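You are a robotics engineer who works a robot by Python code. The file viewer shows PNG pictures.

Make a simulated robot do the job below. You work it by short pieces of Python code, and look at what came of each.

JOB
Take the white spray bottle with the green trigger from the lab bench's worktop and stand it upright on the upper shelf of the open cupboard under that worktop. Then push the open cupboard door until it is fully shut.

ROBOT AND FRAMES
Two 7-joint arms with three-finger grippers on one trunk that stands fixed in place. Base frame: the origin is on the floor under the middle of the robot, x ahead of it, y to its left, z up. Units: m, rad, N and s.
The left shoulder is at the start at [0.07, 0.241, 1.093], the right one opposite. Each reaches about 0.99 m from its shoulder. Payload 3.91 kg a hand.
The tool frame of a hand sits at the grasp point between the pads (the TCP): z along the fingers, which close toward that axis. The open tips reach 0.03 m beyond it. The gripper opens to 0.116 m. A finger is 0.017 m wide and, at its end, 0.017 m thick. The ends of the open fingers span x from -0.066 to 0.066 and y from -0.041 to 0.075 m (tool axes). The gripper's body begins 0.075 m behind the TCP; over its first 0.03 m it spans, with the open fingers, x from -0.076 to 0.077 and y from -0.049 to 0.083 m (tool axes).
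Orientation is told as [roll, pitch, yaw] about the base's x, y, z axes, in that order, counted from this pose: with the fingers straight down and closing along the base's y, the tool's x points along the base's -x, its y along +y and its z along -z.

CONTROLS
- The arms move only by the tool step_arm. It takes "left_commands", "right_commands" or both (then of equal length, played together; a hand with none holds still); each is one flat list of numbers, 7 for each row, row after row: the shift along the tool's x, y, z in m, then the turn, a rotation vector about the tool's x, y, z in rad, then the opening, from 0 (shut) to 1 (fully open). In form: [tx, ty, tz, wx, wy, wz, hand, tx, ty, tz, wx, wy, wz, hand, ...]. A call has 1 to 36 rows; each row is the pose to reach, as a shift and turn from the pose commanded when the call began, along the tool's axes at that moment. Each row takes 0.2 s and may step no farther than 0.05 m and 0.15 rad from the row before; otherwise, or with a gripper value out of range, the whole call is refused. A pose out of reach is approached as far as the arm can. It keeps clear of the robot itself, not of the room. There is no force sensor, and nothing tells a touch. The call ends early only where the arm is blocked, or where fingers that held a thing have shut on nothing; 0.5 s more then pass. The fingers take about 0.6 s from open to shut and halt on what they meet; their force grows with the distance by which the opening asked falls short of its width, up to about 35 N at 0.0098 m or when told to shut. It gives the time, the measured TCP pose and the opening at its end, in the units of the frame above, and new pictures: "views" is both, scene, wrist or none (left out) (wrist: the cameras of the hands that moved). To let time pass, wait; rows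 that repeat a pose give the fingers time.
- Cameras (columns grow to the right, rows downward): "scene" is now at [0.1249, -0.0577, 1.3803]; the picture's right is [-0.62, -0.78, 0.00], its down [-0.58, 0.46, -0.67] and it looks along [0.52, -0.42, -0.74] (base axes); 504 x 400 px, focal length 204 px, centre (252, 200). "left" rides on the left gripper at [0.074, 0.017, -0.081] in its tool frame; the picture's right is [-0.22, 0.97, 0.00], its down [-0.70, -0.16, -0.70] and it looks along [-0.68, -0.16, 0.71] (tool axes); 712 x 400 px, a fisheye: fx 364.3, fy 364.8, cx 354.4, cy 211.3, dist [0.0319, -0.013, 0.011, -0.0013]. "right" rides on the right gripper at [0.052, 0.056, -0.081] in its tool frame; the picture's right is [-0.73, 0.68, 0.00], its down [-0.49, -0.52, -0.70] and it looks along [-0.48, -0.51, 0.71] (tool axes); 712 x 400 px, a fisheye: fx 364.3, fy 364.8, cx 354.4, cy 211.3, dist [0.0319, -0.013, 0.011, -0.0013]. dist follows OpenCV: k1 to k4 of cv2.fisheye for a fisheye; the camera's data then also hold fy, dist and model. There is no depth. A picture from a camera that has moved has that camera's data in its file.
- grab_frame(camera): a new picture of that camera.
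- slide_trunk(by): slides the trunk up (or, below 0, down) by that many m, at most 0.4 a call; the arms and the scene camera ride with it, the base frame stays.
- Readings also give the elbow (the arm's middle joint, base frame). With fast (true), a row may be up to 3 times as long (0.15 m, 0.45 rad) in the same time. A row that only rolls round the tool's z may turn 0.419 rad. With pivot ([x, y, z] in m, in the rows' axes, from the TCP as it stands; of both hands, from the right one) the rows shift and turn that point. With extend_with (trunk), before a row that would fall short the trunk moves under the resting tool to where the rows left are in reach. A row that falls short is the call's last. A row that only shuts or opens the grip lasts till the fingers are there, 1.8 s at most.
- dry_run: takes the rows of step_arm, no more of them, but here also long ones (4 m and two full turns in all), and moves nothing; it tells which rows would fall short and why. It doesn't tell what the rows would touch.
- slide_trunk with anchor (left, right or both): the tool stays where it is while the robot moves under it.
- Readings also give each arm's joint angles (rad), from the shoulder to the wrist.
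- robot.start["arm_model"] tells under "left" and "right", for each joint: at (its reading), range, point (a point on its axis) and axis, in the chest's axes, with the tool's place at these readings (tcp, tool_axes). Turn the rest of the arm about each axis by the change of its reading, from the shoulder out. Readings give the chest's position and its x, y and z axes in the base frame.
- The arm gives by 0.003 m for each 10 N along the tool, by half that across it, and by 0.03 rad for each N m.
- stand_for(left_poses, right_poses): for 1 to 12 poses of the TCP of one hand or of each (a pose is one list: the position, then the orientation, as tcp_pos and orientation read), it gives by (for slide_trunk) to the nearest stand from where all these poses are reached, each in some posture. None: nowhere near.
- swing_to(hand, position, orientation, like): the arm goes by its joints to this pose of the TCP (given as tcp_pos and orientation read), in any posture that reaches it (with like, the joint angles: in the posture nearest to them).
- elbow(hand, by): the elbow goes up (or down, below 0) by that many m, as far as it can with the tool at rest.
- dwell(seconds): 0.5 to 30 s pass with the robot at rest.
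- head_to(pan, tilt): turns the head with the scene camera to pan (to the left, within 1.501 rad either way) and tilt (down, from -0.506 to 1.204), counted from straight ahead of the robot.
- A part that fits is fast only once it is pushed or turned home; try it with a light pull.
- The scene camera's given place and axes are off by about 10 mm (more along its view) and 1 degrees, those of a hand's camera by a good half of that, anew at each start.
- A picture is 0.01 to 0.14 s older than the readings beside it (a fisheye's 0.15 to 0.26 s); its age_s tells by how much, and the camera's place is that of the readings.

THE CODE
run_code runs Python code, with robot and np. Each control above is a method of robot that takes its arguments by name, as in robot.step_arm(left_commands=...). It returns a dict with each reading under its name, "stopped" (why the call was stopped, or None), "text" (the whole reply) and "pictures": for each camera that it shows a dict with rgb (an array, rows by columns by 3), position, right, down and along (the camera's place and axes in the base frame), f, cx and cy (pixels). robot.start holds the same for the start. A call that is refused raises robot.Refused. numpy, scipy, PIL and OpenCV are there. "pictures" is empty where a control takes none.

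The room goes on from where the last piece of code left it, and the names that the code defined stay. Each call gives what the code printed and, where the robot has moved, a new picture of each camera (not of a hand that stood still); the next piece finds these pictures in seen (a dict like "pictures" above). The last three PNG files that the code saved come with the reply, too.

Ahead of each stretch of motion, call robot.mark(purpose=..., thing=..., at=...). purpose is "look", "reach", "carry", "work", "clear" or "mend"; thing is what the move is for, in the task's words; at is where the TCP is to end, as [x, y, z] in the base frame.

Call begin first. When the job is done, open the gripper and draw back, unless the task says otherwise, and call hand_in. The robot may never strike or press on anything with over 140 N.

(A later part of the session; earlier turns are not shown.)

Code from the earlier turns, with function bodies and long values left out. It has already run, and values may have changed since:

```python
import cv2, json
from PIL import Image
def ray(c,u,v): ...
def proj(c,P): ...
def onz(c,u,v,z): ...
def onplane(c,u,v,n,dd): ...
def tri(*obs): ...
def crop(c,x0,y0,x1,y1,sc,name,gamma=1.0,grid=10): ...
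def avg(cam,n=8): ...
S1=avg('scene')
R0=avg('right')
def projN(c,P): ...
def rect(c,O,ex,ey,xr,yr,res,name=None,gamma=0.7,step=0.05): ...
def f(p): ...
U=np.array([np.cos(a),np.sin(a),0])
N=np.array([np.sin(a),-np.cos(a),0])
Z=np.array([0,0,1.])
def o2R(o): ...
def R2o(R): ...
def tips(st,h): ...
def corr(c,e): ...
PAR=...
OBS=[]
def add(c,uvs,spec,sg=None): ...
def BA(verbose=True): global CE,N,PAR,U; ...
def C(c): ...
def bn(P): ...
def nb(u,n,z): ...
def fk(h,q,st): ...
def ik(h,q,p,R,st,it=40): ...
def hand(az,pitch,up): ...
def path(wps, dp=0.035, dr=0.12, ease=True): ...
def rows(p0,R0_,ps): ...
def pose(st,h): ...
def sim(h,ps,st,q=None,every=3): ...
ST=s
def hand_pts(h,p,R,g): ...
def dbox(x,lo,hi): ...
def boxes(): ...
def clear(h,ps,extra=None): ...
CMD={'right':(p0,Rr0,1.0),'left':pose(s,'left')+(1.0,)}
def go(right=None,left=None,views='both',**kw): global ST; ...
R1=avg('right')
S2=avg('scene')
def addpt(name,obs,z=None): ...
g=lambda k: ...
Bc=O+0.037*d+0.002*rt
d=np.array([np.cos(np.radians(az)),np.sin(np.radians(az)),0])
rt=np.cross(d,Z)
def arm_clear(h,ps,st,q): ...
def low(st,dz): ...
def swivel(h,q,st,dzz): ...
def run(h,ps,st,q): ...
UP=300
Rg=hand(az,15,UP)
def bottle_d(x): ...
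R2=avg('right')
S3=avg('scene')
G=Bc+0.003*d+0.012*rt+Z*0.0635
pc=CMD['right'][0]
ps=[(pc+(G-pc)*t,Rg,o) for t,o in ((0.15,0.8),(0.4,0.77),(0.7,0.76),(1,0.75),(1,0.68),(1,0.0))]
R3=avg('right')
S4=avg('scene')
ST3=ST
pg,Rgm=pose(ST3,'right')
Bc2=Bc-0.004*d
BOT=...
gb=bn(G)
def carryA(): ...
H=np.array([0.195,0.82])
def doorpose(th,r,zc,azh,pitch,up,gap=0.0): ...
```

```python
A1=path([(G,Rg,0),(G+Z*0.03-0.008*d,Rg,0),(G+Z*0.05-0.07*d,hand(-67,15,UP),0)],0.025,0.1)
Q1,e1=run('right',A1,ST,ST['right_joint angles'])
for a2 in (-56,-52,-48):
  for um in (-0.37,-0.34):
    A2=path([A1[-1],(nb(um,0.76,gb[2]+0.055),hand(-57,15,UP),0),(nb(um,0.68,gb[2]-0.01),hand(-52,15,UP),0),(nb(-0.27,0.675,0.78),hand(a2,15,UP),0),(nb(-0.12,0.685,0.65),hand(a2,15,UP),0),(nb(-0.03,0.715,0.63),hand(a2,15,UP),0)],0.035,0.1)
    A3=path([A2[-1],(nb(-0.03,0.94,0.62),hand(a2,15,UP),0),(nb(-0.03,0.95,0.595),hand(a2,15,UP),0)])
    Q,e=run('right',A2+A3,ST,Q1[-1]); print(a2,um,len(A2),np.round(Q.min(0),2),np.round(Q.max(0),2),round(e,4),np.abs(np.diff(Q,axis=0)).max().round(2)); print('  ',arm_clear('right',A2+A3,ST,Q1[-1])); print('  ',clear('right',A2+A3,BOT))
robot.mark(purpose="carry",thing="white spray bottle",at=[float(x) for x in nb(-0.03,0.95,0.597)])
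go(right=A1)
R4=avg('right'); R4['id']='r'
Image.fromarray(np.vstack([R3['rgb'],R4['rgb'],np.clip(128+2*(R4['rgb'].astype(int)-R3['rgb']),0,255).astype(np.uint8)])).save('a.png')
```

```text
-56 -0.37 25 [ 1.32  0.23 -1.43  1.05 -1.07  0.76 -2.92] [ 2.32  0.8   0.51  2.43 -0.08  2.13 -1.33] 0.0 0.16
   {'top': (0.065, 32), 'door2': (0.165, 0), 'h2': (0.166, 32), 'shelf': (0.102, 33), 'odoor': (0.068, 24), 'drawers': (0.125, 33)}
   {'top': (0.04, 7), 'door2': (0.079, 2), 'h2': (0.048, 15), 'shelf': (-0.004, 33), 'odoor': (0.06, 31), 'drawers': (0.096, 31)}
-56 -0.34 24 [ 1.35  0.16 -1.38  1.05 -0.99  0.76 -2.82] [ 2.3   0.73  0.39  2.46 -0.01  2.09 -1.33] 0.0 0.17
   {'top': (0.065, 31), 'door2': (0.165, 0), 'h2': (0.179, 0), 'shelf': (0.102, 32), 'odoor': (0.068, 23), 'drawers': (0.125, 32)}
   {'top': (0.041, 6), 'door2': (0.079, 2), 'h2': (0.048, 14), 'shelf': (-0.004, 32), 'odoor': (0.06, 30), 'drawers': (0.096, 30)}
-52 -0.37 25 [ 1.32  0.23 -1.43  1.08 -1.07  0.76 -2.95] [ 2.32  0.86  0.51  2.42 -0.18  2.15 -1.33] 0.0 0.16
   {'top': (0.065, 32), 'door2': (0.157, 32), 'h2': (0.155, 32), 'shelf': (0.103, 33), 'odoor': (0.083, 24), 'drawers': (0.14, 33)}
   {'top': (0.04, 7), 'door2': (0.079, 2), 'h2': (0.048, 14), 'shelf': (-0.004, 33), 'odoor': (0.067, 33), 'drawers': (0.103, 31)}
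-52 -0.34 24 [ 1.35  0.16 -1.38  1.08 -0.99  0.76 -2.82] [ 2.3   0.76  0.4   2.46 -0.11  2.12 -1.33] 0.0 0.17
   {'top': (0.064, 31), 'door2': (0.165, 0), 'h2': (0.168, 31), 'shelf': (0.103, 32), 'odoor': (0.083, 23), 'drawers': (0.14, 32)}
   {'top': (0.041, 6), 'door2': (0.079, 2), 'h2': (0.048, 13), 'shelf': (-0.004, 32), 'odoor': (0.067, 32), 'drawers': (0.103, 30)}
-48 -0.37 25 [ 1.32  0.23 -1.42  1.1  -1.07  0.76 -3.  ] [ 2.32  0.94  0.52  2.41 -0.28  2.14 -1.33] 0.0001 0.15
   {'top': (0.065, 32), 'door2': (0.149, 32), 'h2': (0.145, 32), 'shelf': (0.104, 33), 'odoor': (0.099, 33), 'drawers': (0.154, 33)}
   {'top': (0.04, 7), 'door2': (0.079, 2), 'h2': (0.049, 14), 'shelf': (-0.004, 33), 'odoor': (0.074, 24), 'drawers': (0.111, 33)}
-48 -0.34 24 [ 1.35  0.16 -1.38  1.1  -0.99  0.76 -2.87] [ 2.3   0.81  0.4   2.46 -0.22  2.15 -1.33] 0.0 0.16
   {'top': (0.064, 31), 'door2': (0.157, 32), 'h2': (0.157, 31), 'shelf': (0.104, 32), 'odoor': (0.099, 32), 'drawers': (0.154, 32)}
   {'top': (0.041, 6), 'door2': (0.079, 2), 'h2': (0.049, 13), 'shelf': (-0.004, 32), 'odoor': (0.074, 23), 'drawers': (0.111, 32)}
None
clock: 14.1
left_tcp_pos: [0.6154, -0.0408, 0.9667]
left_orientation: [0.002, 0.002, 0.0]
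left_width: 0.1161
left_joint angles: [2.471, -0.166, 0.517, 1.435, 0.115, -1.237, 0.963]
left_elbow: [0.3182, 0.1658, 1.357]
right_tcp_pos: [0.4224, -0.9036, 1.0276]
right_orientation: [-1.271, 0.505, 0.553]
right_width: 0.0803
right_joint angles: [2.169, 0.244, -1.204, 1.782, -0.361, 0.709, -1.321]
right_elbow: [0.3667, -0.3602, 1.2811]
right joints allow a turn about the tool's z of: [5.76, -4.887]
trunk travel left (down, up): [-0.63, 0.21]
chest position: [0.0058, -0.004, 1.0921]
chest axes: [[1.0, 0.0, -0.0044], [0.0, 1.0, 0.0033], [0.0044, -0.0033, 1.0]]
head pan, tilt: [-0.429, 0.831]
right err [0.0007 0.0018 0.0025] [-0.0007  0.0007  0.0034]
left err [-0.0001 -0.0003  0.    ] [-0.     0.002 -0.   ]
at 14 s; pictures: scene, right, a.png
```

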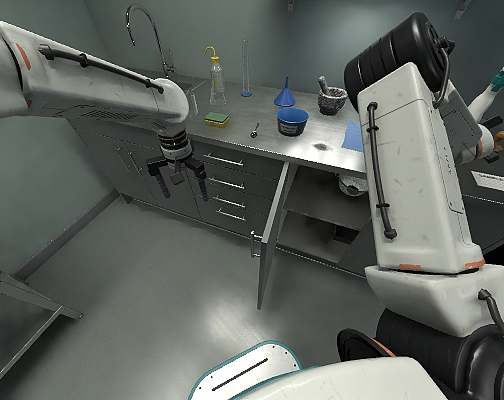

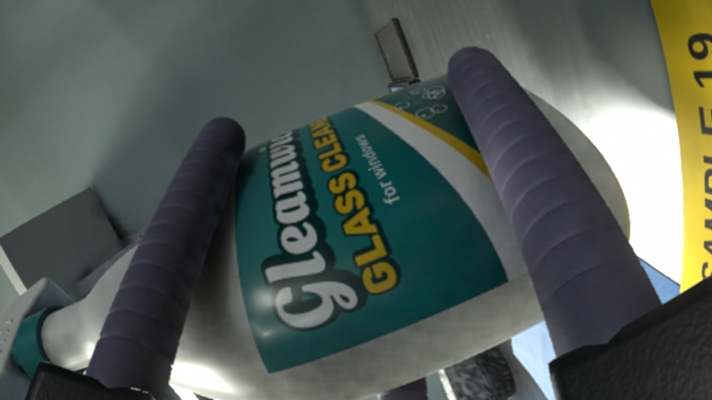

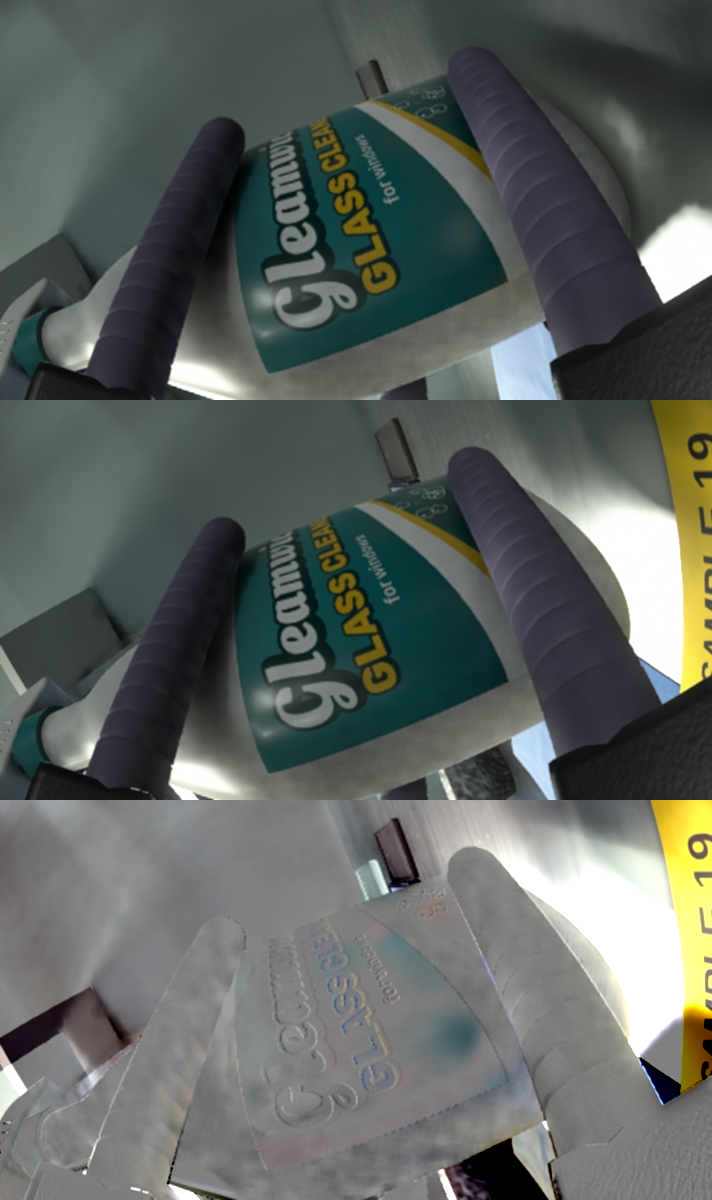

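```python
def segd(x,a,b):
    t=np.clip((x-a)@(b-a)/((b-a)@(b-a)),0,1); return np.linalg.norm(x-a-t*(b-a))
def selfd(ps,Q,st):
    o=[]
    for (p,R,_),q in zip(ps,Q):
        P=fk('right',q,st)[2]
        o.append(min(min(segd(p+R@x,P[3],P[5])-0.055,segd(p+R@x,P[4],P[5])-0.055,segd(p+R@x,P[1],P[3])-0.065)-rr for x,rr in BOT))
    return np.round(o,3)
qn=ST['right_joint angles']
for am,a2,um,pm in ((-52,-50,-0.34,15),(-65,-50,-0.38,15),(-75,-50,-0.42,15),(-52,-50,-0.34,28),(-65,-50,-0.38,28)):
    A2=path([A1[-1],(nb(um,0.76,gb[2]+0.055),hand((am-67)/2,15,UP),0),(nb(um,0.68,gb[2]-0.01),hand(am,15,UP),0),(nb(um+0.07,0.675,0.78),hand(am,pm,UP),0),(nb(-0.12,0.685,0.65),hand((am+a2)/2,15,UP),0),(nb(-0.03,0.715,0.63),hand(a2,15,UP),0)],0.035,0.1)
    Q,e=run('right',A2,ST,qn); print(am,a2,um,pm,np.round(Q.min(0),2),np.round(Q.max(0),2),round(e,3)); print(selfd(A2,Q,ST)); print(clear('right',A2,BOT),arm_clear('right',A2,ST,qn)['odoor'])
```

```text
-52 -50 -0.34 15 [ 1.6   0.14 -1.37  1.82 -1.    0.75 -2.81] [ 2.3   0.7   0.13  2.47 -0.36  2.13 -1.33] 0.0
[0.108 0.108 0.108 0.108 0.108 0.108 0.108 0.108 0.095 0.085 0.075 0.066
 0.058 0.051 0.043 0.037 0.032 0.029 0.027 0.027 0.03  0.035 0.041 0.044]
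{'top': (0.041, 6), 'door2': (0.079, 2), 'h2': (0.048, 13), 'shelf': (0.095, 23), 'odoor': (0.07, 23), 'drawers': (0.185, 23)} (0.091, 23)
-65 -50 -0.38 15 [ 1.6   0.18 -1.38  1.82 -0.72  0.75 -2.47] [ 2.28  0.52 -0.08  2.46 -0.06  1.93 -1.33] 0.0
[0.108 0.108 0.108 0.108 0.108 0.108 0.108 0.108 0.108 0.108 0.105 0.099
 0.093 0.087 0.082 0.077 0.072 0.068 0.064 0.061 0.059 0.059 0.06  0.062
 0.063]
{'top': (0.041, 7), 'door2': (0.079, 2), 'h2': (0.047, 15), 'shelf': (0.095, 24), 'odoor': (0.07, 24), 'drawers': (0.185, 24)} (0.059, 24)
-75 -50 -0.42 15 [ 1.58  0.13 -1.4   1.8  -0.6   0.74 -2.26] [ 2.27  0.46 -0.19  2.41  0.2   1.74 -1.33] 0.0
[0.108 0.108 0.108 0.108 0.108 0.108 0.108 0.108 0.108 0.108 0.108 0.108
 0.108 0.108 0.108 0.105 0.101 0.097 0.094 0.09  0.087 0.085 0.083 0.082
 0.082 0.082 0.083]
{'top': (0.039, 7), 'door2': (0.079, 2), 'h2': (0.048, 18), 'shelf': (0.095, 26), 'odoor': (0.07, 26), 'drawers': (0.185, 26)} (0.023, 26)
-52 -50 -0.34 28 [ 1.61  0.14 -1.37  1.82 -1.    0.75 -2.63] [ 2.3   0.57  0.01  2.47 -0.2   2.04 -1.33] 0.0
[0.108 0.108 0.108 0.108 0.108 0.108 0.108 0.108 0.096 0.089 0.089 0.091
 0.094 0.095 0.091 0.081 0.069 0.058 0.048 0.043 0.042 0.045 0.049 0.051]
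{'top': (0.022, 15), 'door2': (0.074, 15), 'h2': (0.043, 14), 'shelf': (0.095, 23), 'odoor': (0.07, 23), 'drawers': (0.185, 23)} (0.085, 23)
-65 -50 -0.38 28 [ 1.59  0.18 -1.38  1.82 -0.71  0.75 -2.35] [ 2.28  0.46 -0.15  2.46  0.05  1.84 -1.33] 0.0
[0.108 0.108 0.108 0.108 0.108 0.108 0.108 0.108 0.108 0.108 0.108 0.108
 0.108 0.108 0.108 0.107 0.099 0.092 0.084 0.078 0.074 0.071 0.071 0.073
 0.074]
{'top': (0.023, 15), 'door2': (0.074, 16), 'h2': (0.043, 15), 'shelf': (0.095, 24), 'odoor': (0.07, 24), 'drawers': (0.185, 24)} (0.038, 24)
at 14 s; pictures: none, as the robot has not moved
```

```python
am,a2,um=-61,-50,-0.375
A2=path([A1[-1],(nb(um+0.01,0.76,gb[2]+0.055),hand(-63,15,UP),0),(nb(um,0.68,gb[2]-0.01),hand(am,15,UP),0),(nb(um+0.07,0.68,0.78),hand(am,15,UP),0),(nb(-0.14,0.69,0.65),hand((am+a2)/2,15,UP),0),(nb(-0.045,0.72,0.63),hand(a2,15,UP),0)],0.035,0.1)
Q,e=run('right',A2,ST,qn); print(Q[-1],e,selfd(A2,Q,ST).min(),clear('right',A2,BOT),arm_clear('right',A2,ST,qn))
dr=robot.dry_run(right_commands=rows(*CMD['right'][:2],A2))['text']; print(dr)
if 'every row' in dr:
    go(right=A2)
    R5=avg('right'); R5['id']='r'; S5=avg('scene'); S5['id']='s'; ST5=ST
    crop(R5,0,0,712,400,2,'a.png',0.6,20)
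```

```text
[ 1.6107  0.4464 -0.0265  1.8808 -0.1989  1.8931 -2.5818] 3.201752795233988e-05 0.047 {'top': (0.04, 7), 'door2': (0.079, 2), 'h2': (0.042, 16), 'shelf': (0.09, 24), 'odoor': (0.085, 24), 'drawers': (0.197, 24)} {'top': (0.121, 0), 'door2': (0.165, 0), 'h2': (0.179, 0), 'shelf': (0.315, 24), 'odoor': (0.092, 24), 'drawers': (0.252, 24)}
every row is in reach
None
clock: 20.2
left_tcp_pos: [0.6154, -0.0407, 0.9665]
left_orientation: [0.002, 0.002, 0.0]
left_width: 0.1161
left_joint angles: [2.471, -0.171, 0.515, 1.433, 0.119, -1.236, 0.962]
left_elbow: [0.3197, 0.1626, 1.3587]
right_tcp_pos: [0.4773, -0.5419, 0.6317]
right_orientation: [-1.273, 0.508, 0.846]
right_width: 0.0803
right_joint angles: [1.614, 0.436, -0.038, 1.888, -0.197, 1.901, -2.573]
right_elbow: [0.406, -0.3974, 1.0746]
right joints allow a turn about the tool's z of: [6.283, -1.396]
trunk travel left (down, up): [-0.63, 0.21]
chest position: [0.0032, -0.003, 1.0922]
chest axes: [[1.0, 0.0, -0.0046], [0.0, 1.0, 0.0023], [0.0046, -0.0023, 1.0]]
head pan, tilt: [-0.429, 0.831]
right err [-0.     -0.001   0.0017] [-0.0043  0.0011  0.0006]
left err [-0.0001 -0.0002 -0.0002] [-0.     0.002 -0.   ]
at 20 s; pictures: scene, right, a.png
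```

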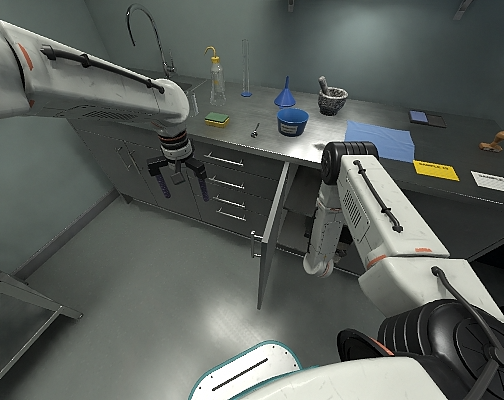

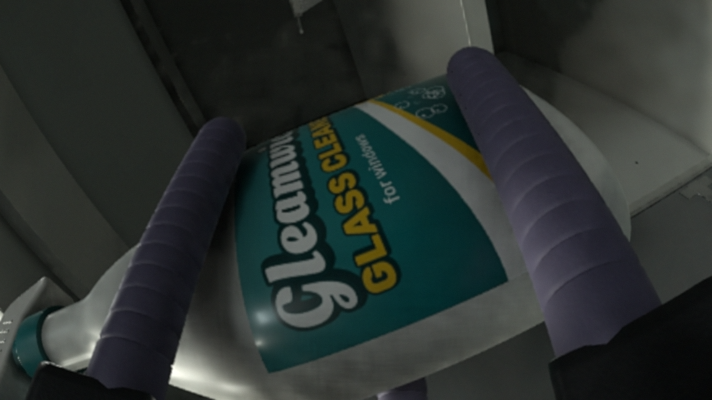

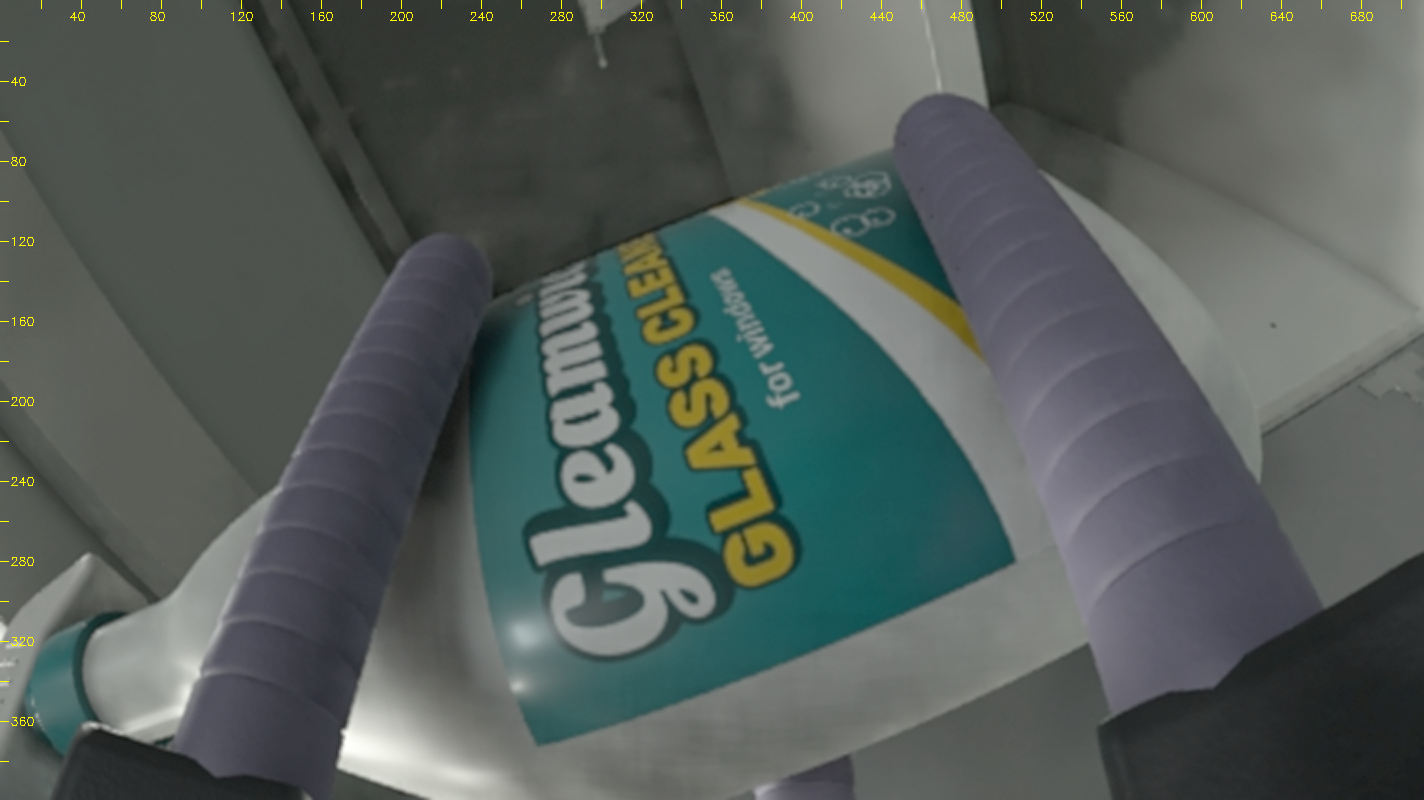

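```python
add(R5,[(461,2),(470,44)],(None,'ns','zs')); add(R5,[(484,2),(493,50)],(None,'ns','zs2'))
PAR['nbk']=1.36; add(R5,[(334,2),(365,90)],(None,'nbk','zs'),1.5); add(R0,[(441,324),(185,322.5),(260,326)],(None,'nbk','zs'),1.5)
addpt('ho',[(R5,636,162),(R0,460,122.5)])
addpt('k1',[(R1,427,97.5),(R2,565,268)]); addpt('k2',[(R1,440.5,109.3),(R2,611,243)]); add(R2,[(341,366)],('l2u','l2n','l2z'))
r=BA()
for uv in [(0,62),(60,165),(125,248),(0,190),(85,292),(0,212),(78,298)]:
    print(uv,'z.864',bn(onz(C(R5),*uv,0.864)),'z.882',bn(onz(C(R5),*uv,0.882)),'n.84',bn(onplane(C(R5),*uv,N,0.84)))
i1=rect(C(R5),N*PAR['ns'],U,Z,(0.25,-0.25),(0.98,0.1),0.001,None,0.5,0.05)
i2=rect(C(R0),N*PAR['ns'],U,Z,(0.25,-0.25),(0.98,0.1),0.001,None,0.6,0.05)
Image.fromarray(np.hstack([i1,i2])).save('a.png')
crop(R5,260,0,520,110,5,'b.png',0.5,10)
```

```text
code8:52: RuntimeWarning: invalid value encountered in sqrt
  sd=np.sqrt(np.diag(np.linalg.pinv(r.jac.T@r.jac)))
{'s': array([-0.0038, -0.005 ,  0.0043, -0.0141, -0.0129, -0.0101]), 'r': array([-0.0039,  0.0007,  0.0008,  0.0079,  0.0086, -0.0077]), 'l': array([-0.001 , -0.0037,  0.0027, -0.0097, -0.0068,  0.0024])}
{'a': '0.7869±0.0028', 'ne': '0.7773±0.0011', 'zt': '0.9099±0.0011', 'zu': '0.8806±0.0012', 'nd': '0.8225±0.0050', 'ue': '-0.2195±0.0038', 'zb': '0.1239±0.0132', 'g1': '0.7276±0.0044', 'g2': '0.5803±0.0063', 'g3': '0.4329±0.0083', 'ud': '0.7513±0.0067', 'nh': '0.7781±0.0047', 'hl': '0.5721±0.0042', 'hr': '0.3725±0.0027', 'h1': '0.8090±0.0033', 'h2': '0.6632±0.0049', 'h3': '0.5185±0.0065', 'h4': '0.3929±0.0079', 'us': '0.1771±0.0036', 'ns': '0.8463±0.0026', 'zs': '0.5264±0.0016', 'zs2': '0.5097±0.0018', 'up': '-0.2648±0.0041', 'p1': '0.8174±0.0036', 'p2': '0.6852±0.0054', 'uwall': '0.3128±nan', 'c1u': '-0.2536±0.0027', 'c1n':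 '0.9153±0.0016', 'c2u': '-0.3833±0.0028', 'c2n': '0.9238±0.0017', 'c3u': '-0.2589±0.0025', 'c3n': '0.8380±0.0013', 'c4u': '-0.4391±0.0027', 'c4n': '0.8411±0.0015', 'c5u': '-0.2822±0.0035', 'c5n': '1.2445±0.0080', 'c5z': '0.9180±0.0034', 'l1u': '-0.3574±0.0029', 'l1n': '0.9614±0.0038', 'l1z': '0.9218±0.0036', 'l2u': '-0.3556±0.0027', 'l2n': '0.9578±0.0012', 'l2z': '1.0118±0.0008', 'l3u': '-0.3267±0.0029', 'l3n': '0.9841±0.0037', 'l3z': '0.9233±0.0031', 'l4u': '-0.3246±0.0028', 'l4n': '0.9855±0.0045', 'l4z': '0.9962±0.0024', 'nbk': '1.3637±0.0092', 'hou': '0.2164±0.0069', 'hon': '0.9281±0.0070', 'hoz': '0.2288±0.0104', 'k1u': '-0.3563±0.0027', 'k1n': '0.9566±0.0014', 'k1z': '0.9564±0.0007', 'k2u': '-0.3564±0.0028', 'k2n': '0.9562±0.0014', 'k2z': '0.9420±0.0009'}
rms 0.7893452131246627 7.510613338145518
(0, 62) z.864 [-0.1761  0.9206  0.864 ] z.882 [-0.1813  0.9434  0.882 ] n.84 [-0.158   0.84    0.8004]
(60, 165) z.864 [-0.068   0.9155  0.864 ] z.882 [-0.0647  0.9379  0.882 ] n.84 [-0.0794  0.84    0.8033]
(125, 248) z.864 [0.0374 0.9165 0.864 ] z.882 [0.049 0.939 0.882] n.84 [-0.0023  0.84    0.8027]
(0, 190) z.864 [-0.0906  0.8386  0.864 ] z.882 [-0.089   0.8549  0.882 ] n.84 [-0.0904  0.84    0.8656]
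(85, 292) z.864 [0.0153 0.8352 0.864 ] z.882 [0.0252 0.8513 0.882 ] n.84 [0.0182 0.84   0.8694]
(0, 212) z.864 [-0.0796  0.8252  0.864 ] z.882 [-0.0772  0.8405  0.882 ] n.84 [-0.0772  0.84    0.8814]
(78, 298) z.864 [0.0113 0.8249 0.864 ] z.882 [0.0209 0.8402 0.882 ] n.84 [0.0208 0.84   0.8818]
at 20 s; pictures: a.png, b.png
```

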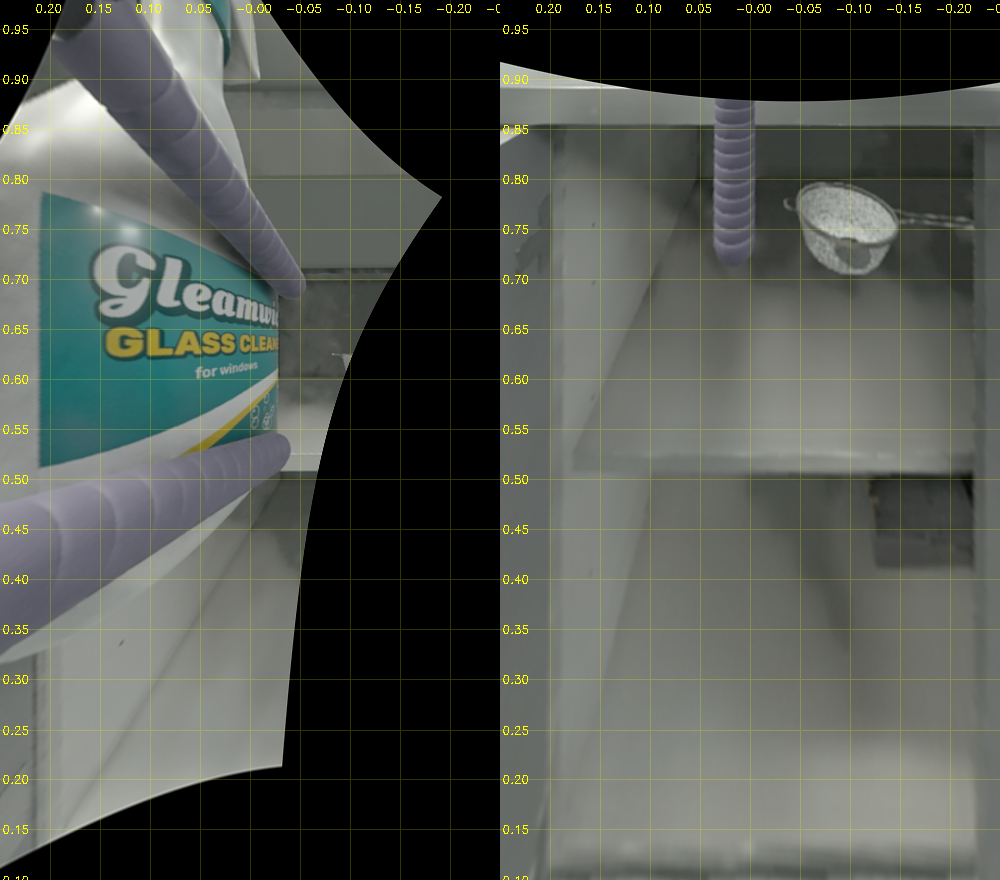

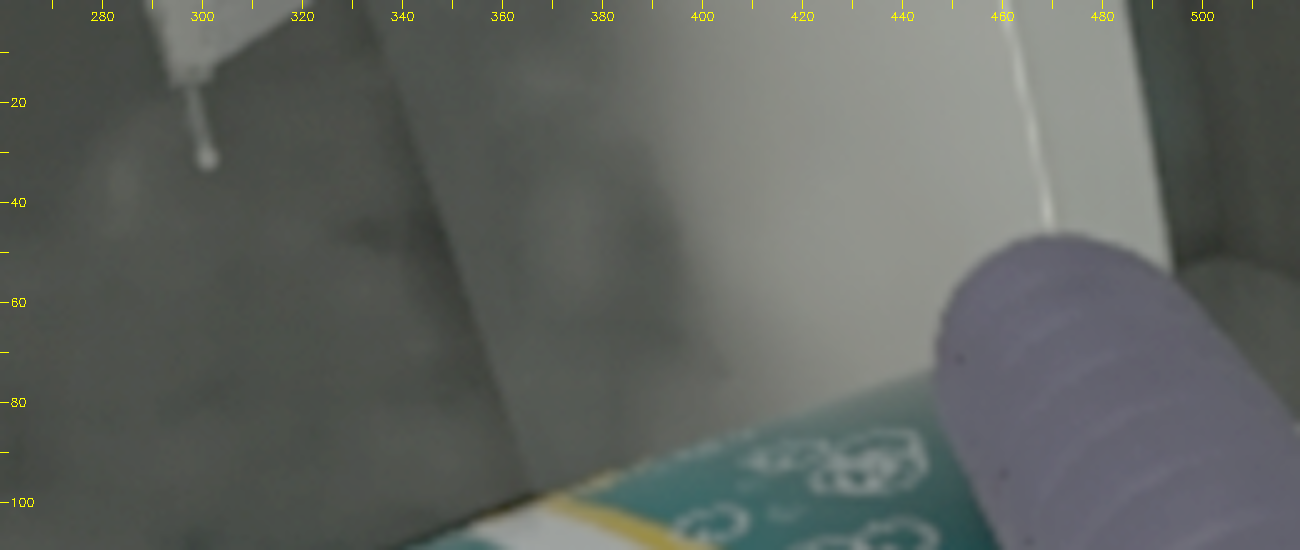

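```python
OBS=[o for o in OBS if isinstance(o[3],np.ndarray) or o[3][0]!='hou']
for k in ('hou','hon','hoz','uwall'): PAR.pop(k)
addpt('hk',[(R5,301.3,33),(R0,355.5,305)])
r=BA(False); print({k:round(PAR[k],4) for k in ('a','zt','zu','zs','zs2','ns','nd','us','ue','hku','hkn','hkz')},np.abs(r.fun).max())
hgt=ST3['right_tcp_pos'][2]-PAR['zt']; zp=PAR['zs']+hgt-0.0018; print(hgt,zp)
Rp=hand(-50,15,UP); Pp=nb(-0.015,0.955,zp+0.001)
A3=path([CMD['right'],(nb(-0.035,0.82,zp+0.03),Rp,0),(nb(-0.018,0.935,zp+0.024),Rp,0),(nb(-0.015,0.955,zp+0.009),Rp,0)],0.03,0.1)+[(Pp+Z*0.003,Rp,0),(Pp,Rp,0)]
qn=ST['right_joint angles']; Q,e=run('right',A3,ST,qn); print(len(A3),Q[-1],e,clear('right',A3,BOT),arm_clear('right',A3,ST,qn))
dr=robot.dry_run(right_commands=rows(*CMD['right'][:2],A3))['text']; print(dr)
if 'every row' in dr and abs(zp-0.592)<0.006:
    robot.mark(purpose="carry",thing="white spray bottle",at=[float(x) for x in Pp])
    go(right=A3)
    R6=avg('right'); R6['id']='r'; S6=avg('scene'); S6['id']='s'; ST6=ST
    crop(R6,0,0,712,400,2,'a.png',0.6,20)
    crop(S6,270,150,400,290,8,'c.png',0.6)
```

```text
{'a': np.float64(0.7851), 'zt': np.float64(0.9112), 'zu': np.float64(0.8821), 'zs': np.float64(0.5236), 'zs2': np.float64(0.5065), 'ns': np.float64(0.8521), 'nd': np.float64(0.8218), 'us': np.float64(0.1798), 'ue': np.float64(-0.2185), 'hku': np.float64(-0.0404), 'hkn': np.float64(1.117), 'hkz': np.float64(0.6163)} 2.0701094811690037
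0.06565425899586685 0.5874529196092688
12 [ 1.362   0.5941  0.2062  1.0219  0.0136  1.1415 -2.6121] 4.1728054711625364e-05 {'top': (0.047, 0), 'door2': (0.103, 6), 'h2': (0.138, 4), 'shelf': (-0.002, 11), 'odoor': (0.056, 11), 'drawers': (0.095, 9)} {'top': (0.069, 8), 'door2': (0.178, 11), 'h2': (0.195, 10), 'shelf': (0.107, 11), 'odoor': (0.076, 9), 'drawers': (0.135, 11)}
every row is in reach
None
clock: 22.9
left_tcp_pos: [0.6153, -0.0405, 0.9668]
left_orientation: [0.002, 0.002, 0.0]
left_width: 0.1161
left_joint angles: [2.473, -0.166, 0.518, 1.436, 0.113, -1.236, 0.963]
left_elbow: [0.3197, 0.1621, 1.3589]
right_tcp_pos: [0.6652, -0.6854, 0.5901]
right_orientation: [-1.271, 0.508, 0.847]
right_width: 0.0803
right_joint angles: [1.388, 0.595, 0.182, 1.056, 0.007, 1.161, -2.606]
right_elbow: [0.368, -0.4424, 1.0057]
right joints allow a turn about the tool's z of: [6.283, -1.745]
trunk travel left (down, up): [-0.63, 0.21]
chest position: [0.0034, -0.0032, 1.0922]
chest axes: [[1.0, 0.0, -0.0048], [0.0001, 1.0, 0.0025], [0.0048, -0.0025, 1.0]]
head pan, tilt: [-0.429, 0.831]
right err [0.0007 0.0007 0.0016] [-0.0031  0.0025  0.0007]
left err [-0.0002  0.      0.0001] [-0.     0.002 -0.   ]
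at 23 s; pictures: scene, right, a.png, c.png
```

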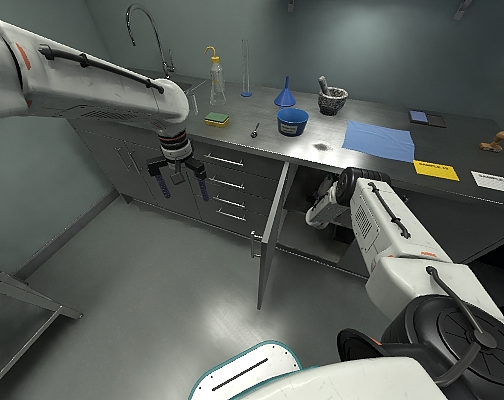

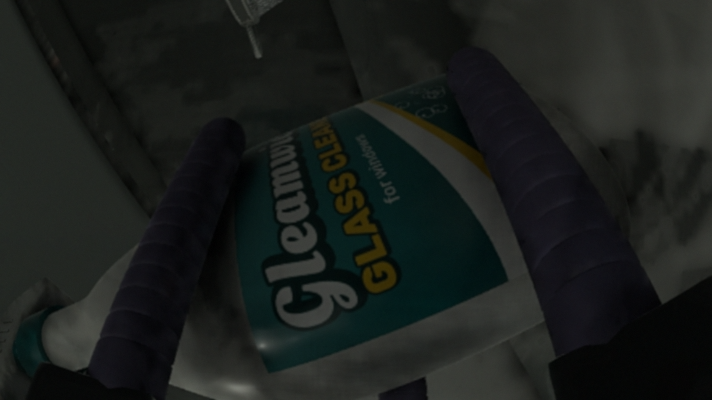

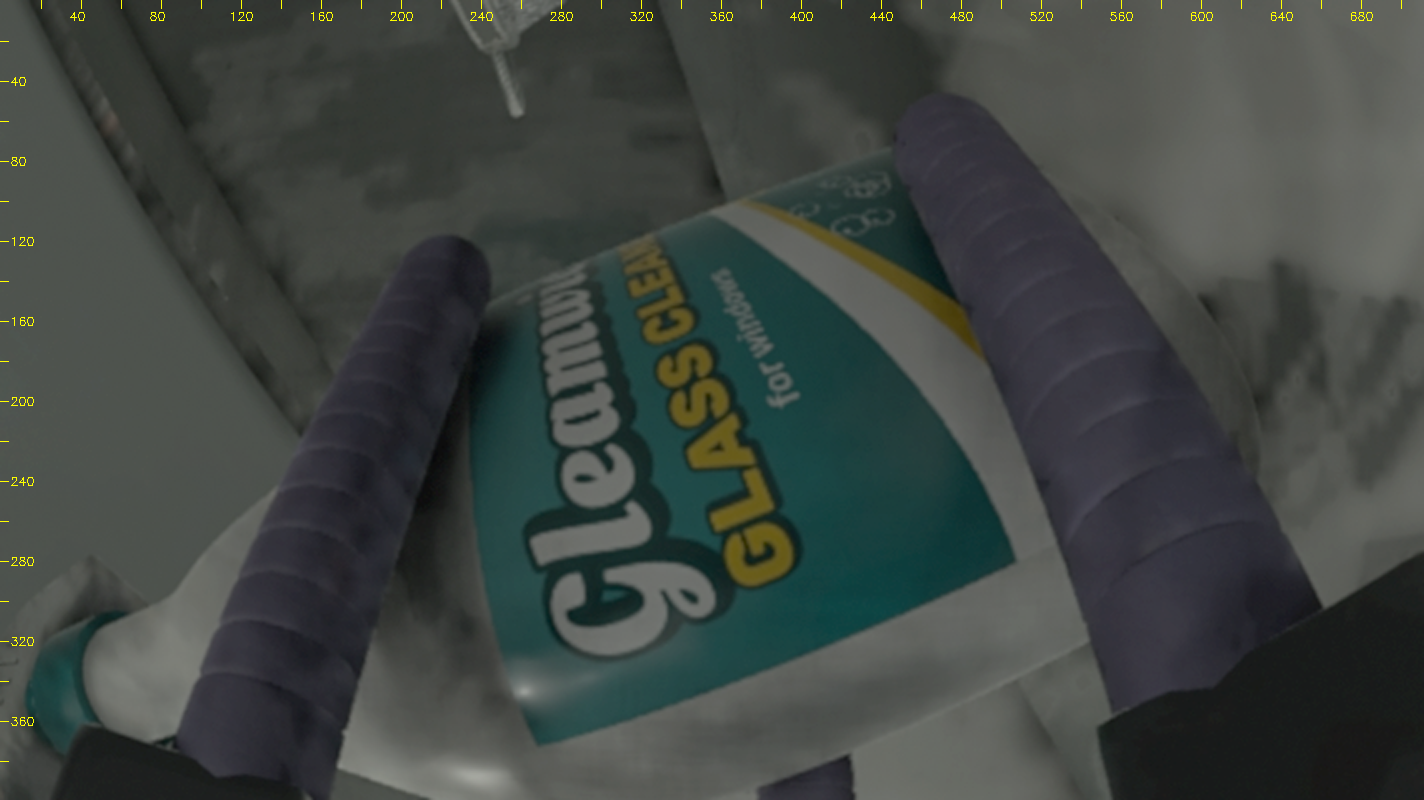

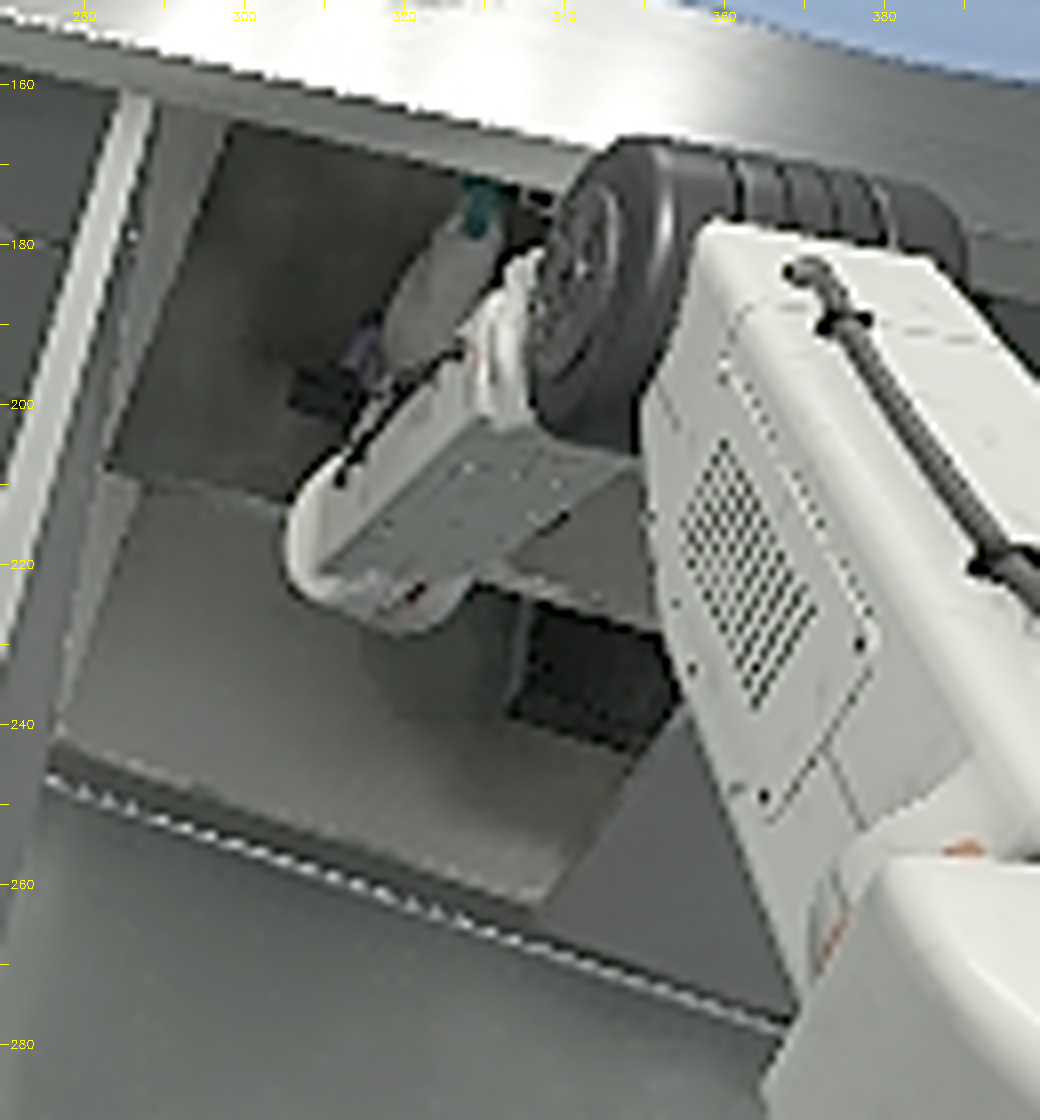

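```python
print(proj(C(R6),g('hk')),[bn(onplane(C(R6),*uv,U,PAR['us'])) for uv in [(507,342),(540,396)]],[bn(onplane(C(R6),*uv,N,PAR['nbk'])) for uv in [(331,5),(362,93)]])
add(R6,[(331,5),(362,93)],(None,'nbk','zs'),1.5); add(R6,[(507,342),(540,396)],('us',None,'zs'),1.5); add(R6,[(258,57.5)],('hku','hkn','hkz'))
r=BA(False); print({k:round(float(PAR[k]),4) for k in ('a','zt','zu','zs','zs2','ns','nd','us','ue','hku','hkn','hkz')},np.abs(r.fun).max())
print('gap',ST['right_tcp_pos'][2]-PAR['zs']-(ST3['right_tcp_pos'][2]-PAR['zt']))
def shift(a,b,box):
    x0,y0,x1,y1=box; A=cv2.cvtColor(a['rgb'],cv2.COLOR_RGB2GRAY)[y0:y1,x0:x1].astype(np.float32); B_=cv2.cvtColor(b['rgb'],cv2.COLOR_RGB2GRAY)[y0:y1,x0:x1].astype(np.float32)
    A=A/(cv2.GaussianBlur(A,(0,0),6)+1); B_=B_/(cv2.GaussianBlur(B_,(0,0),6)+1)
    return cv2.findTransformECC(A,B_,np.eye(2,3,dtype=np.float32),cv2.MOTION_TRANSLATION)[1][:,2]
for c in (R4,R5,R6): print(shift(R3,c,(270,150,400,220)),shift(R3,c,(260,250,410,335)))
crop(R6,440,40,712,400,3,'a.png',0.4,20)
```

```text
[259.3377  55.9903] [array([0.1798, 0.9853, 0.5264]), array([0.1798, 0.9348, 0.5256])] [array([-0.0275,  1.3834,  0.5221]), array([0.1114, 1.3834, 0.521 ])]
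{'a': 0.7864, 'zt': 0.9107, 'zu': 0.8815, 'zs': 0.5249, 'zs2': 0.5079, 'ns': 0.8503, 'nd': 0.8221, 'us': 0.1782, 'ue': -0.2196, 'hku': -0.0419, 'hkn': 1.1137, 'hkz': 0.6171} 2.0355011529969844
gap -0.0010511619117835602
[ 0.3739 -0.0502] [ 0.4541 -0.0352]
[ 0.3824 -0.2438] [ 0.4576 -0.3712]
[ 0.451  -0.2746] [ 0.5139 -0.4201]
at 23 s; pictures: a.png
```

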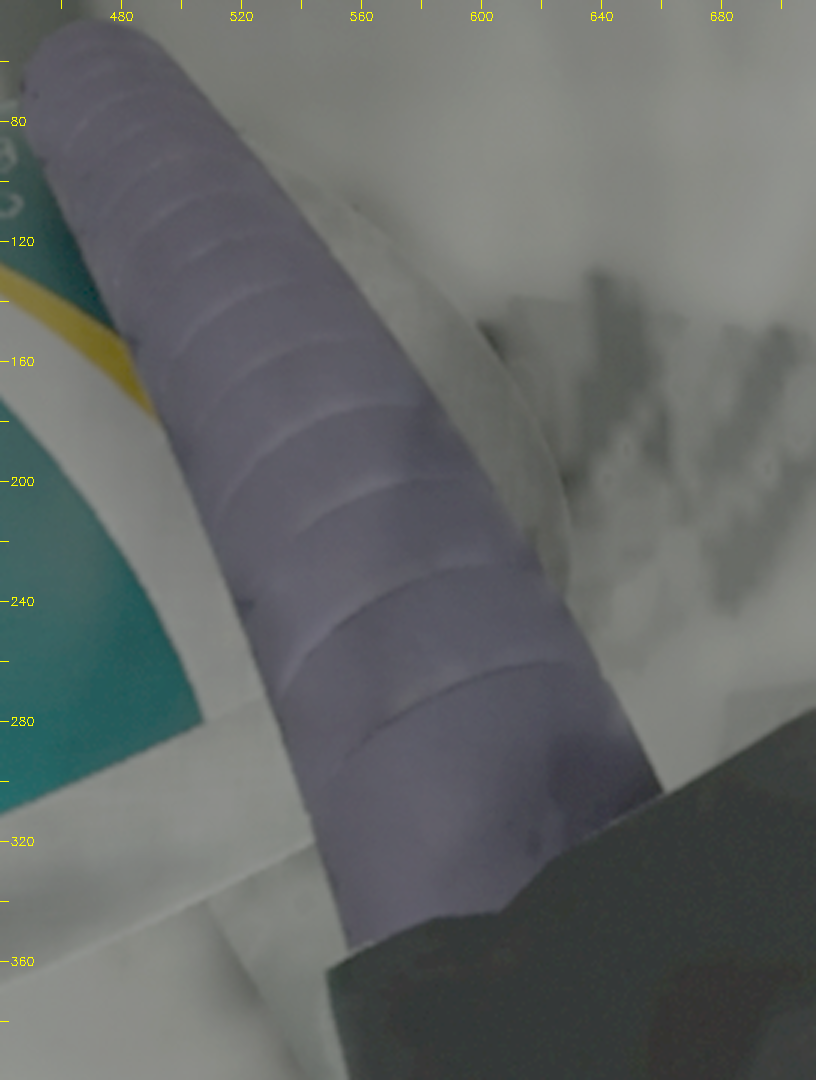

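```python
Pp=Pp-Z*0.0025
robot.mark(purpose="carry",thing="white spray bottle",at=[float(x) for x in Pp])
go(right=[(Pp,Rp,0)],views='wrist')
R7=avg('right'); R7['id']='r'
print(shift(R3,R7,(270,150,400,220)),shift(R3,R7,(260,250,410,335)),shift(R6,R7,(220,0,290,70)))
```

```text
None
clock: 23.3
left_tcp_pos: [0.6151, -0.0383, 0.9654]
left_orientation: [0.002, 0.002, 0.0]
left_width: 0.1161
left_joint angles: [2.471, -0.168, 0.518, 1.435, 0.113, -1.236, 0.965]
left_elbow: [0.3175, 0.165, 1.3569]
right_tcp_pos: [0.665, -0.6855, 0.5901]
right_orientation: [-1.274, 0.506, 0.847]
right_width: 0.0803
right_joint angles: [1.382, 0.593, 0.185, 1.049, 0.007, 1.157, -2.602]
right_elbow: [0.37, -0.4447, 1.0063]
right joints allow a turn about the tool's z of: [6.283, -1.571]
trunk travel left (down, up): [-0.63, 0.21]
chest position: [0.0049, -0.0018, 1.0929]
chest axes: [[1.0, 0.0001, -0.004], [-0.0001, 1.0, 0.0016], [0.004, -0.0016, 1.0]]
head pan, tilt: [-0.429, 0.831]
right err [0.0005 0.0006 0.0041] [-0.0034 -0.0008  0.0021]
left err [-0.0004  0.0022 -0.0013] [-0.     0.002 -0.   ]
[ 0.4479 -0.2467] [ 0.529  -0.3763] [-3.4444  0.3388]
at 23 s; pictures: scene
```

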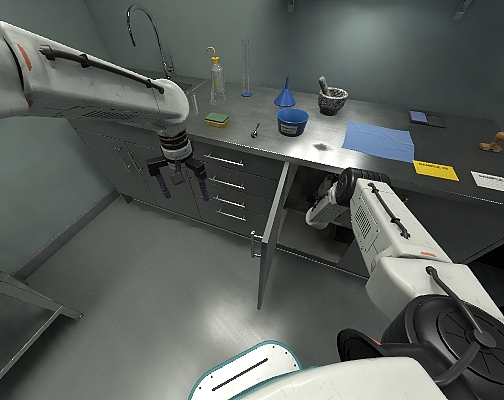

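```python
r=robot.grab_frame(camera='right'); print(r['text'])
R7=avg('right'); R7['id']='r'
print(R6['position'],R7['position'],R6['along'],R7['along'],R6['right'],R7['right'])
print(shift(R3,R7,(270,150,400,220)),shift(R3,R7,(260,250,410,335)),shift(R6,R7,(220,0,290,70)),shift(R6,R7,(490,335,548,400)),shift(R6,R7,(0,270,100,380)))
print([bn(onplane(C(R7),*uv,U,PAR['us'])) for uv in [(507,342),(540,396)]])
crop(R7,440,40,712,400,3,'a.png',0.4,20)
crop(R3,440,40,712,400,3,'b.png',0.6,20)
```

```text
taken
[ 0.556  -0.6683  0.5924] [ 0.5568 -0.6681  0.5902] [ 0.9904 -0.1382  0.0103] [ 0.9902 -0.1389  0.0139] [ 0.062   0.3755 -0.9247] [ 0.0655  0.3747 -0.9248]
[ 0.4481 -0.2425] [ 0.5276 -0.3739] [-3.4644  0.344 ] [-1.534   0.8812] [-0.0106 -0.0188]
[array([0.1782, 0.9865, 0.5251]), array([0.1782, 0.9361, 0.5241])]
at 23 s; pictures: a.png, b.png
```

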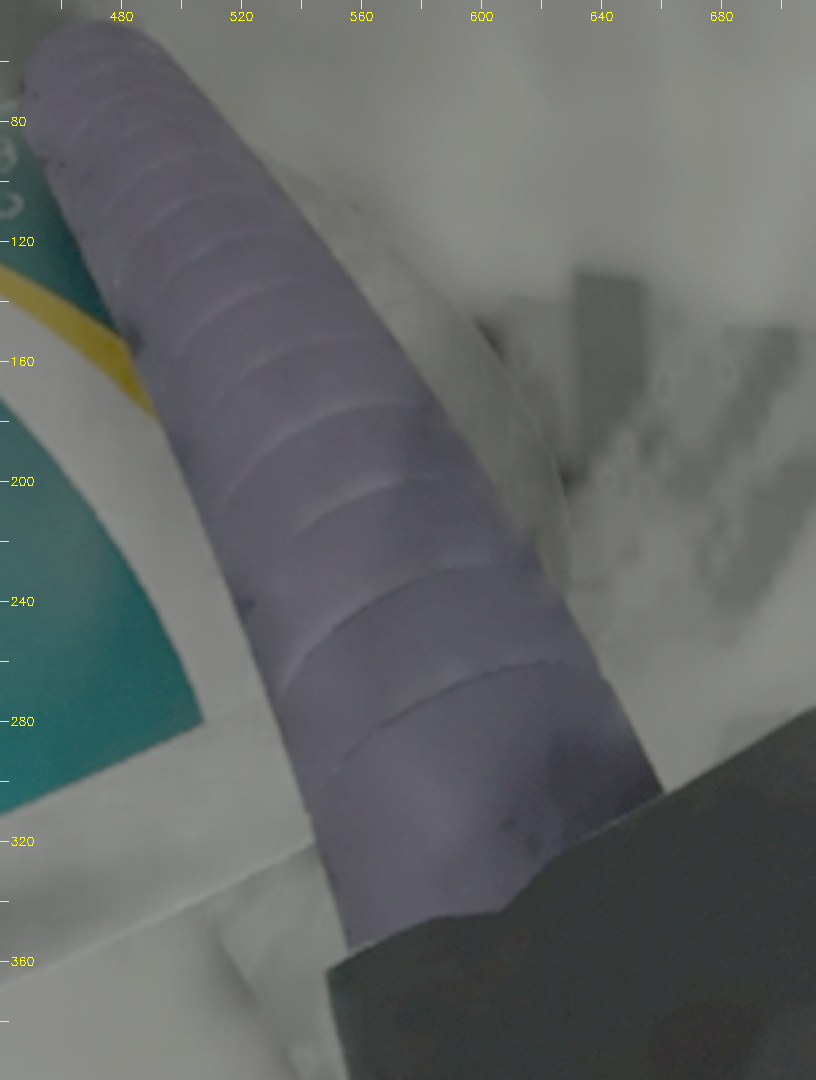

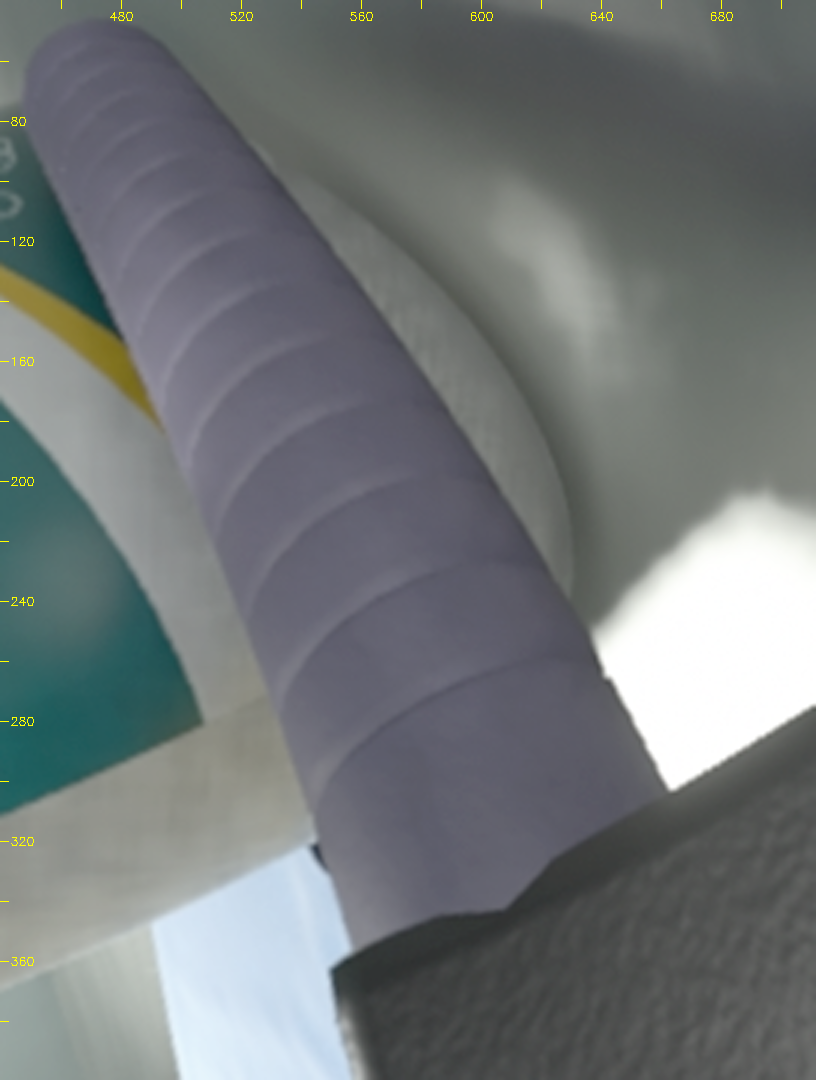

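```python
S7=avg('scene'); S7['id']='s'
for n_,c in (('S1',S1),('S2',S2),('S3',S3),('S4',S4),('S5',S5),('S6',S6),('S7',S7)):
    print(n_,c['position'],c['along'],c['right'],shift(S1,c,(200,40,262,130)),shift(S1,c,(0,270,90,330)))
for c in (R4,R5,R6,R7): print(shift(R3,c,(540,270,712,400)),shift(R3,c,(20,350,170,400)))
def tcp_from(c):
    Mc=np.stack([c['right'],c['down'],c['along']],1); M0=np.stack([R3['right'],R3['down'],R3['along']],1)
    return c['position']+Mc@M0.T@(pg-R3['position'])
print(tcp_from(R5),tcp_from(R6),tcp_from(R7),Pp)
```

```text
S1 [ 0.1362 -0.0391  1.3802] [ 0.6107 -0.2794 -0.7409] [-0.4159 -0.9094  0.0002] [-0.  0.] [ 0. -0.]
S2 [ 0.1369 -0.0396  1.3811] [ 0.6103 -0.2791 -0.7413] [-0.4158 -0.9095  0.0001] [0.0018 0.0616] [0.1379 0.056 ]
S3 [ 0.1367 -0.0405  1.3803] [ 0.6104 -0.2786 -0.7415] [-0.4157 -0.9095 -0.0006] [-0.2066 -0.1338] [ 0.1083 -0.0388]
S4 [ 0.1367 -0.0404  1.3803] [ 0.6105 -0.2786 -0.7414] [-0.4158 -0.9095 -0.0005] [-0.1444  0.0246] [0.1106 0.0703]
S5 [ 0.1376 -0.0403  1.3804] [ 0.6099 -0.2787 -0.7418] [-0.4157 -0.9095 -0.0002] [-0.0586 -0.1515] [0.0687 0.0249]
S6 [ 0.1379 -0.0406  1.3804] [ 0.6098 -0.2786 -0.742 ] [-0.4158 -0.9094 -0.0003] [-0.1148 -0.1923] [0.0239 0.0705]
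S7 [ 0.1368 -0.0394  1.3807] [ 0.6104 -0.2792 -0.7413] [-0.4157 -0.9095  0.0002] [-0.0235  0.0254] [0.0927 0.0324]
[-1.0552  0.4958] [0.5334 0.3025]
[-1.4961  0.9124] [0.8941 0.861 ]
[-1.1969  0.7291] [1.0374 0.5156]
[-1.2091  0.6526] [1.0375 0.5232]
[ 0.4758 -0.5412  0.6321] [ 0.664  -0.6864  0.5925] [ 0.6648 -0.6863  0.5907] [ 0.6645 -0.6861  0.586 ]
at 23 s; pictures: none, as the robot has not moved
```

```python
d2=np.array([np.cos(np.radians(-50)),np.sin(np.radians(-50)),0]); rt2=np.cross(d2,Z)
P1=Pp+Z*0.018+rt2*0.003
ps=[(Pp,Rp,0.78),(Pp+Z*0.008+rt2*0.001,Rp,0.83),(P1-0.003*d2,Rp,0.93)]+path([(P1-0.003*d2,Rp,0.93),(P1-0.09*d2+Z*0.004,Rp,0.93),(P1-0.17*d2+Z*0.025,Rp,0.93)],0.025,0.1)
print(len(ps),clear('right',ps))
robot.mark(purpose="clear",thing="white spray bottle",at=[float(x) for x in ps[-1][0]])
go(right=ps)
R8=avg('right'); R8['id']='r'; S8=avg('scene'); S8['id']='s'
crop(R8,0,0,712,400,2,'a.png',0.55,20)
crop(S8,270,150,400,290,8,'c.png',0.6)
```

```text
12 {'top': (0.163, 2), 'door2': (0.107, 2), 'h2': (0.154, 3), 'shelf': (0.002, 0), 'odoor': (0.045, 11), 'drawers': (0.095, 4)}
None
clock: 26.3
left_tcp_pos: [0.6151, -0.0387, 0.9657]
left_orientation: [0.002, 0.002, 0.0]
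left_width: 0.1161
left_joint angles: [2.47, -0.168, 0.518, 1.431, 0.115, -1.239, 0.965]
left_elbow: [0.3173, 0.1597, 1.3572]
right_tcp_pos: [0.5523, -0.5568, 0.6295]
right_orientation: [-1.268, 0.505, 0.848]
right_width: 0.1082
right_joint angles: [1.637, 0.471, 0.021, 1.714, -0.103, 1.689, -2.621]
right_elbow: [0.4004, -0.4086, 1.0811]
right joints allow a turn about the tool's z of: [6.283, -1.396]
trunk travel left (down, up): [-0.63, 0.21]
chest position: [0.0048, -0.0023, 1.0923]
chest axes: [[1.0, 0.0, -0.0041], [0.0, 1.0, 0.0017], [0.0041, -0.0017, 1.0]]
head pan, tilt: [-0.429, 0.831]
right err [-0.0006  0.001   0.0005] [0.0009 0.0024 0.0002]
left err [-0.0004  0.0018 -0.001 ] [-0.     0.002 -0.   ]
at 26 s; pictures: scene, right, a.png, c.png
```

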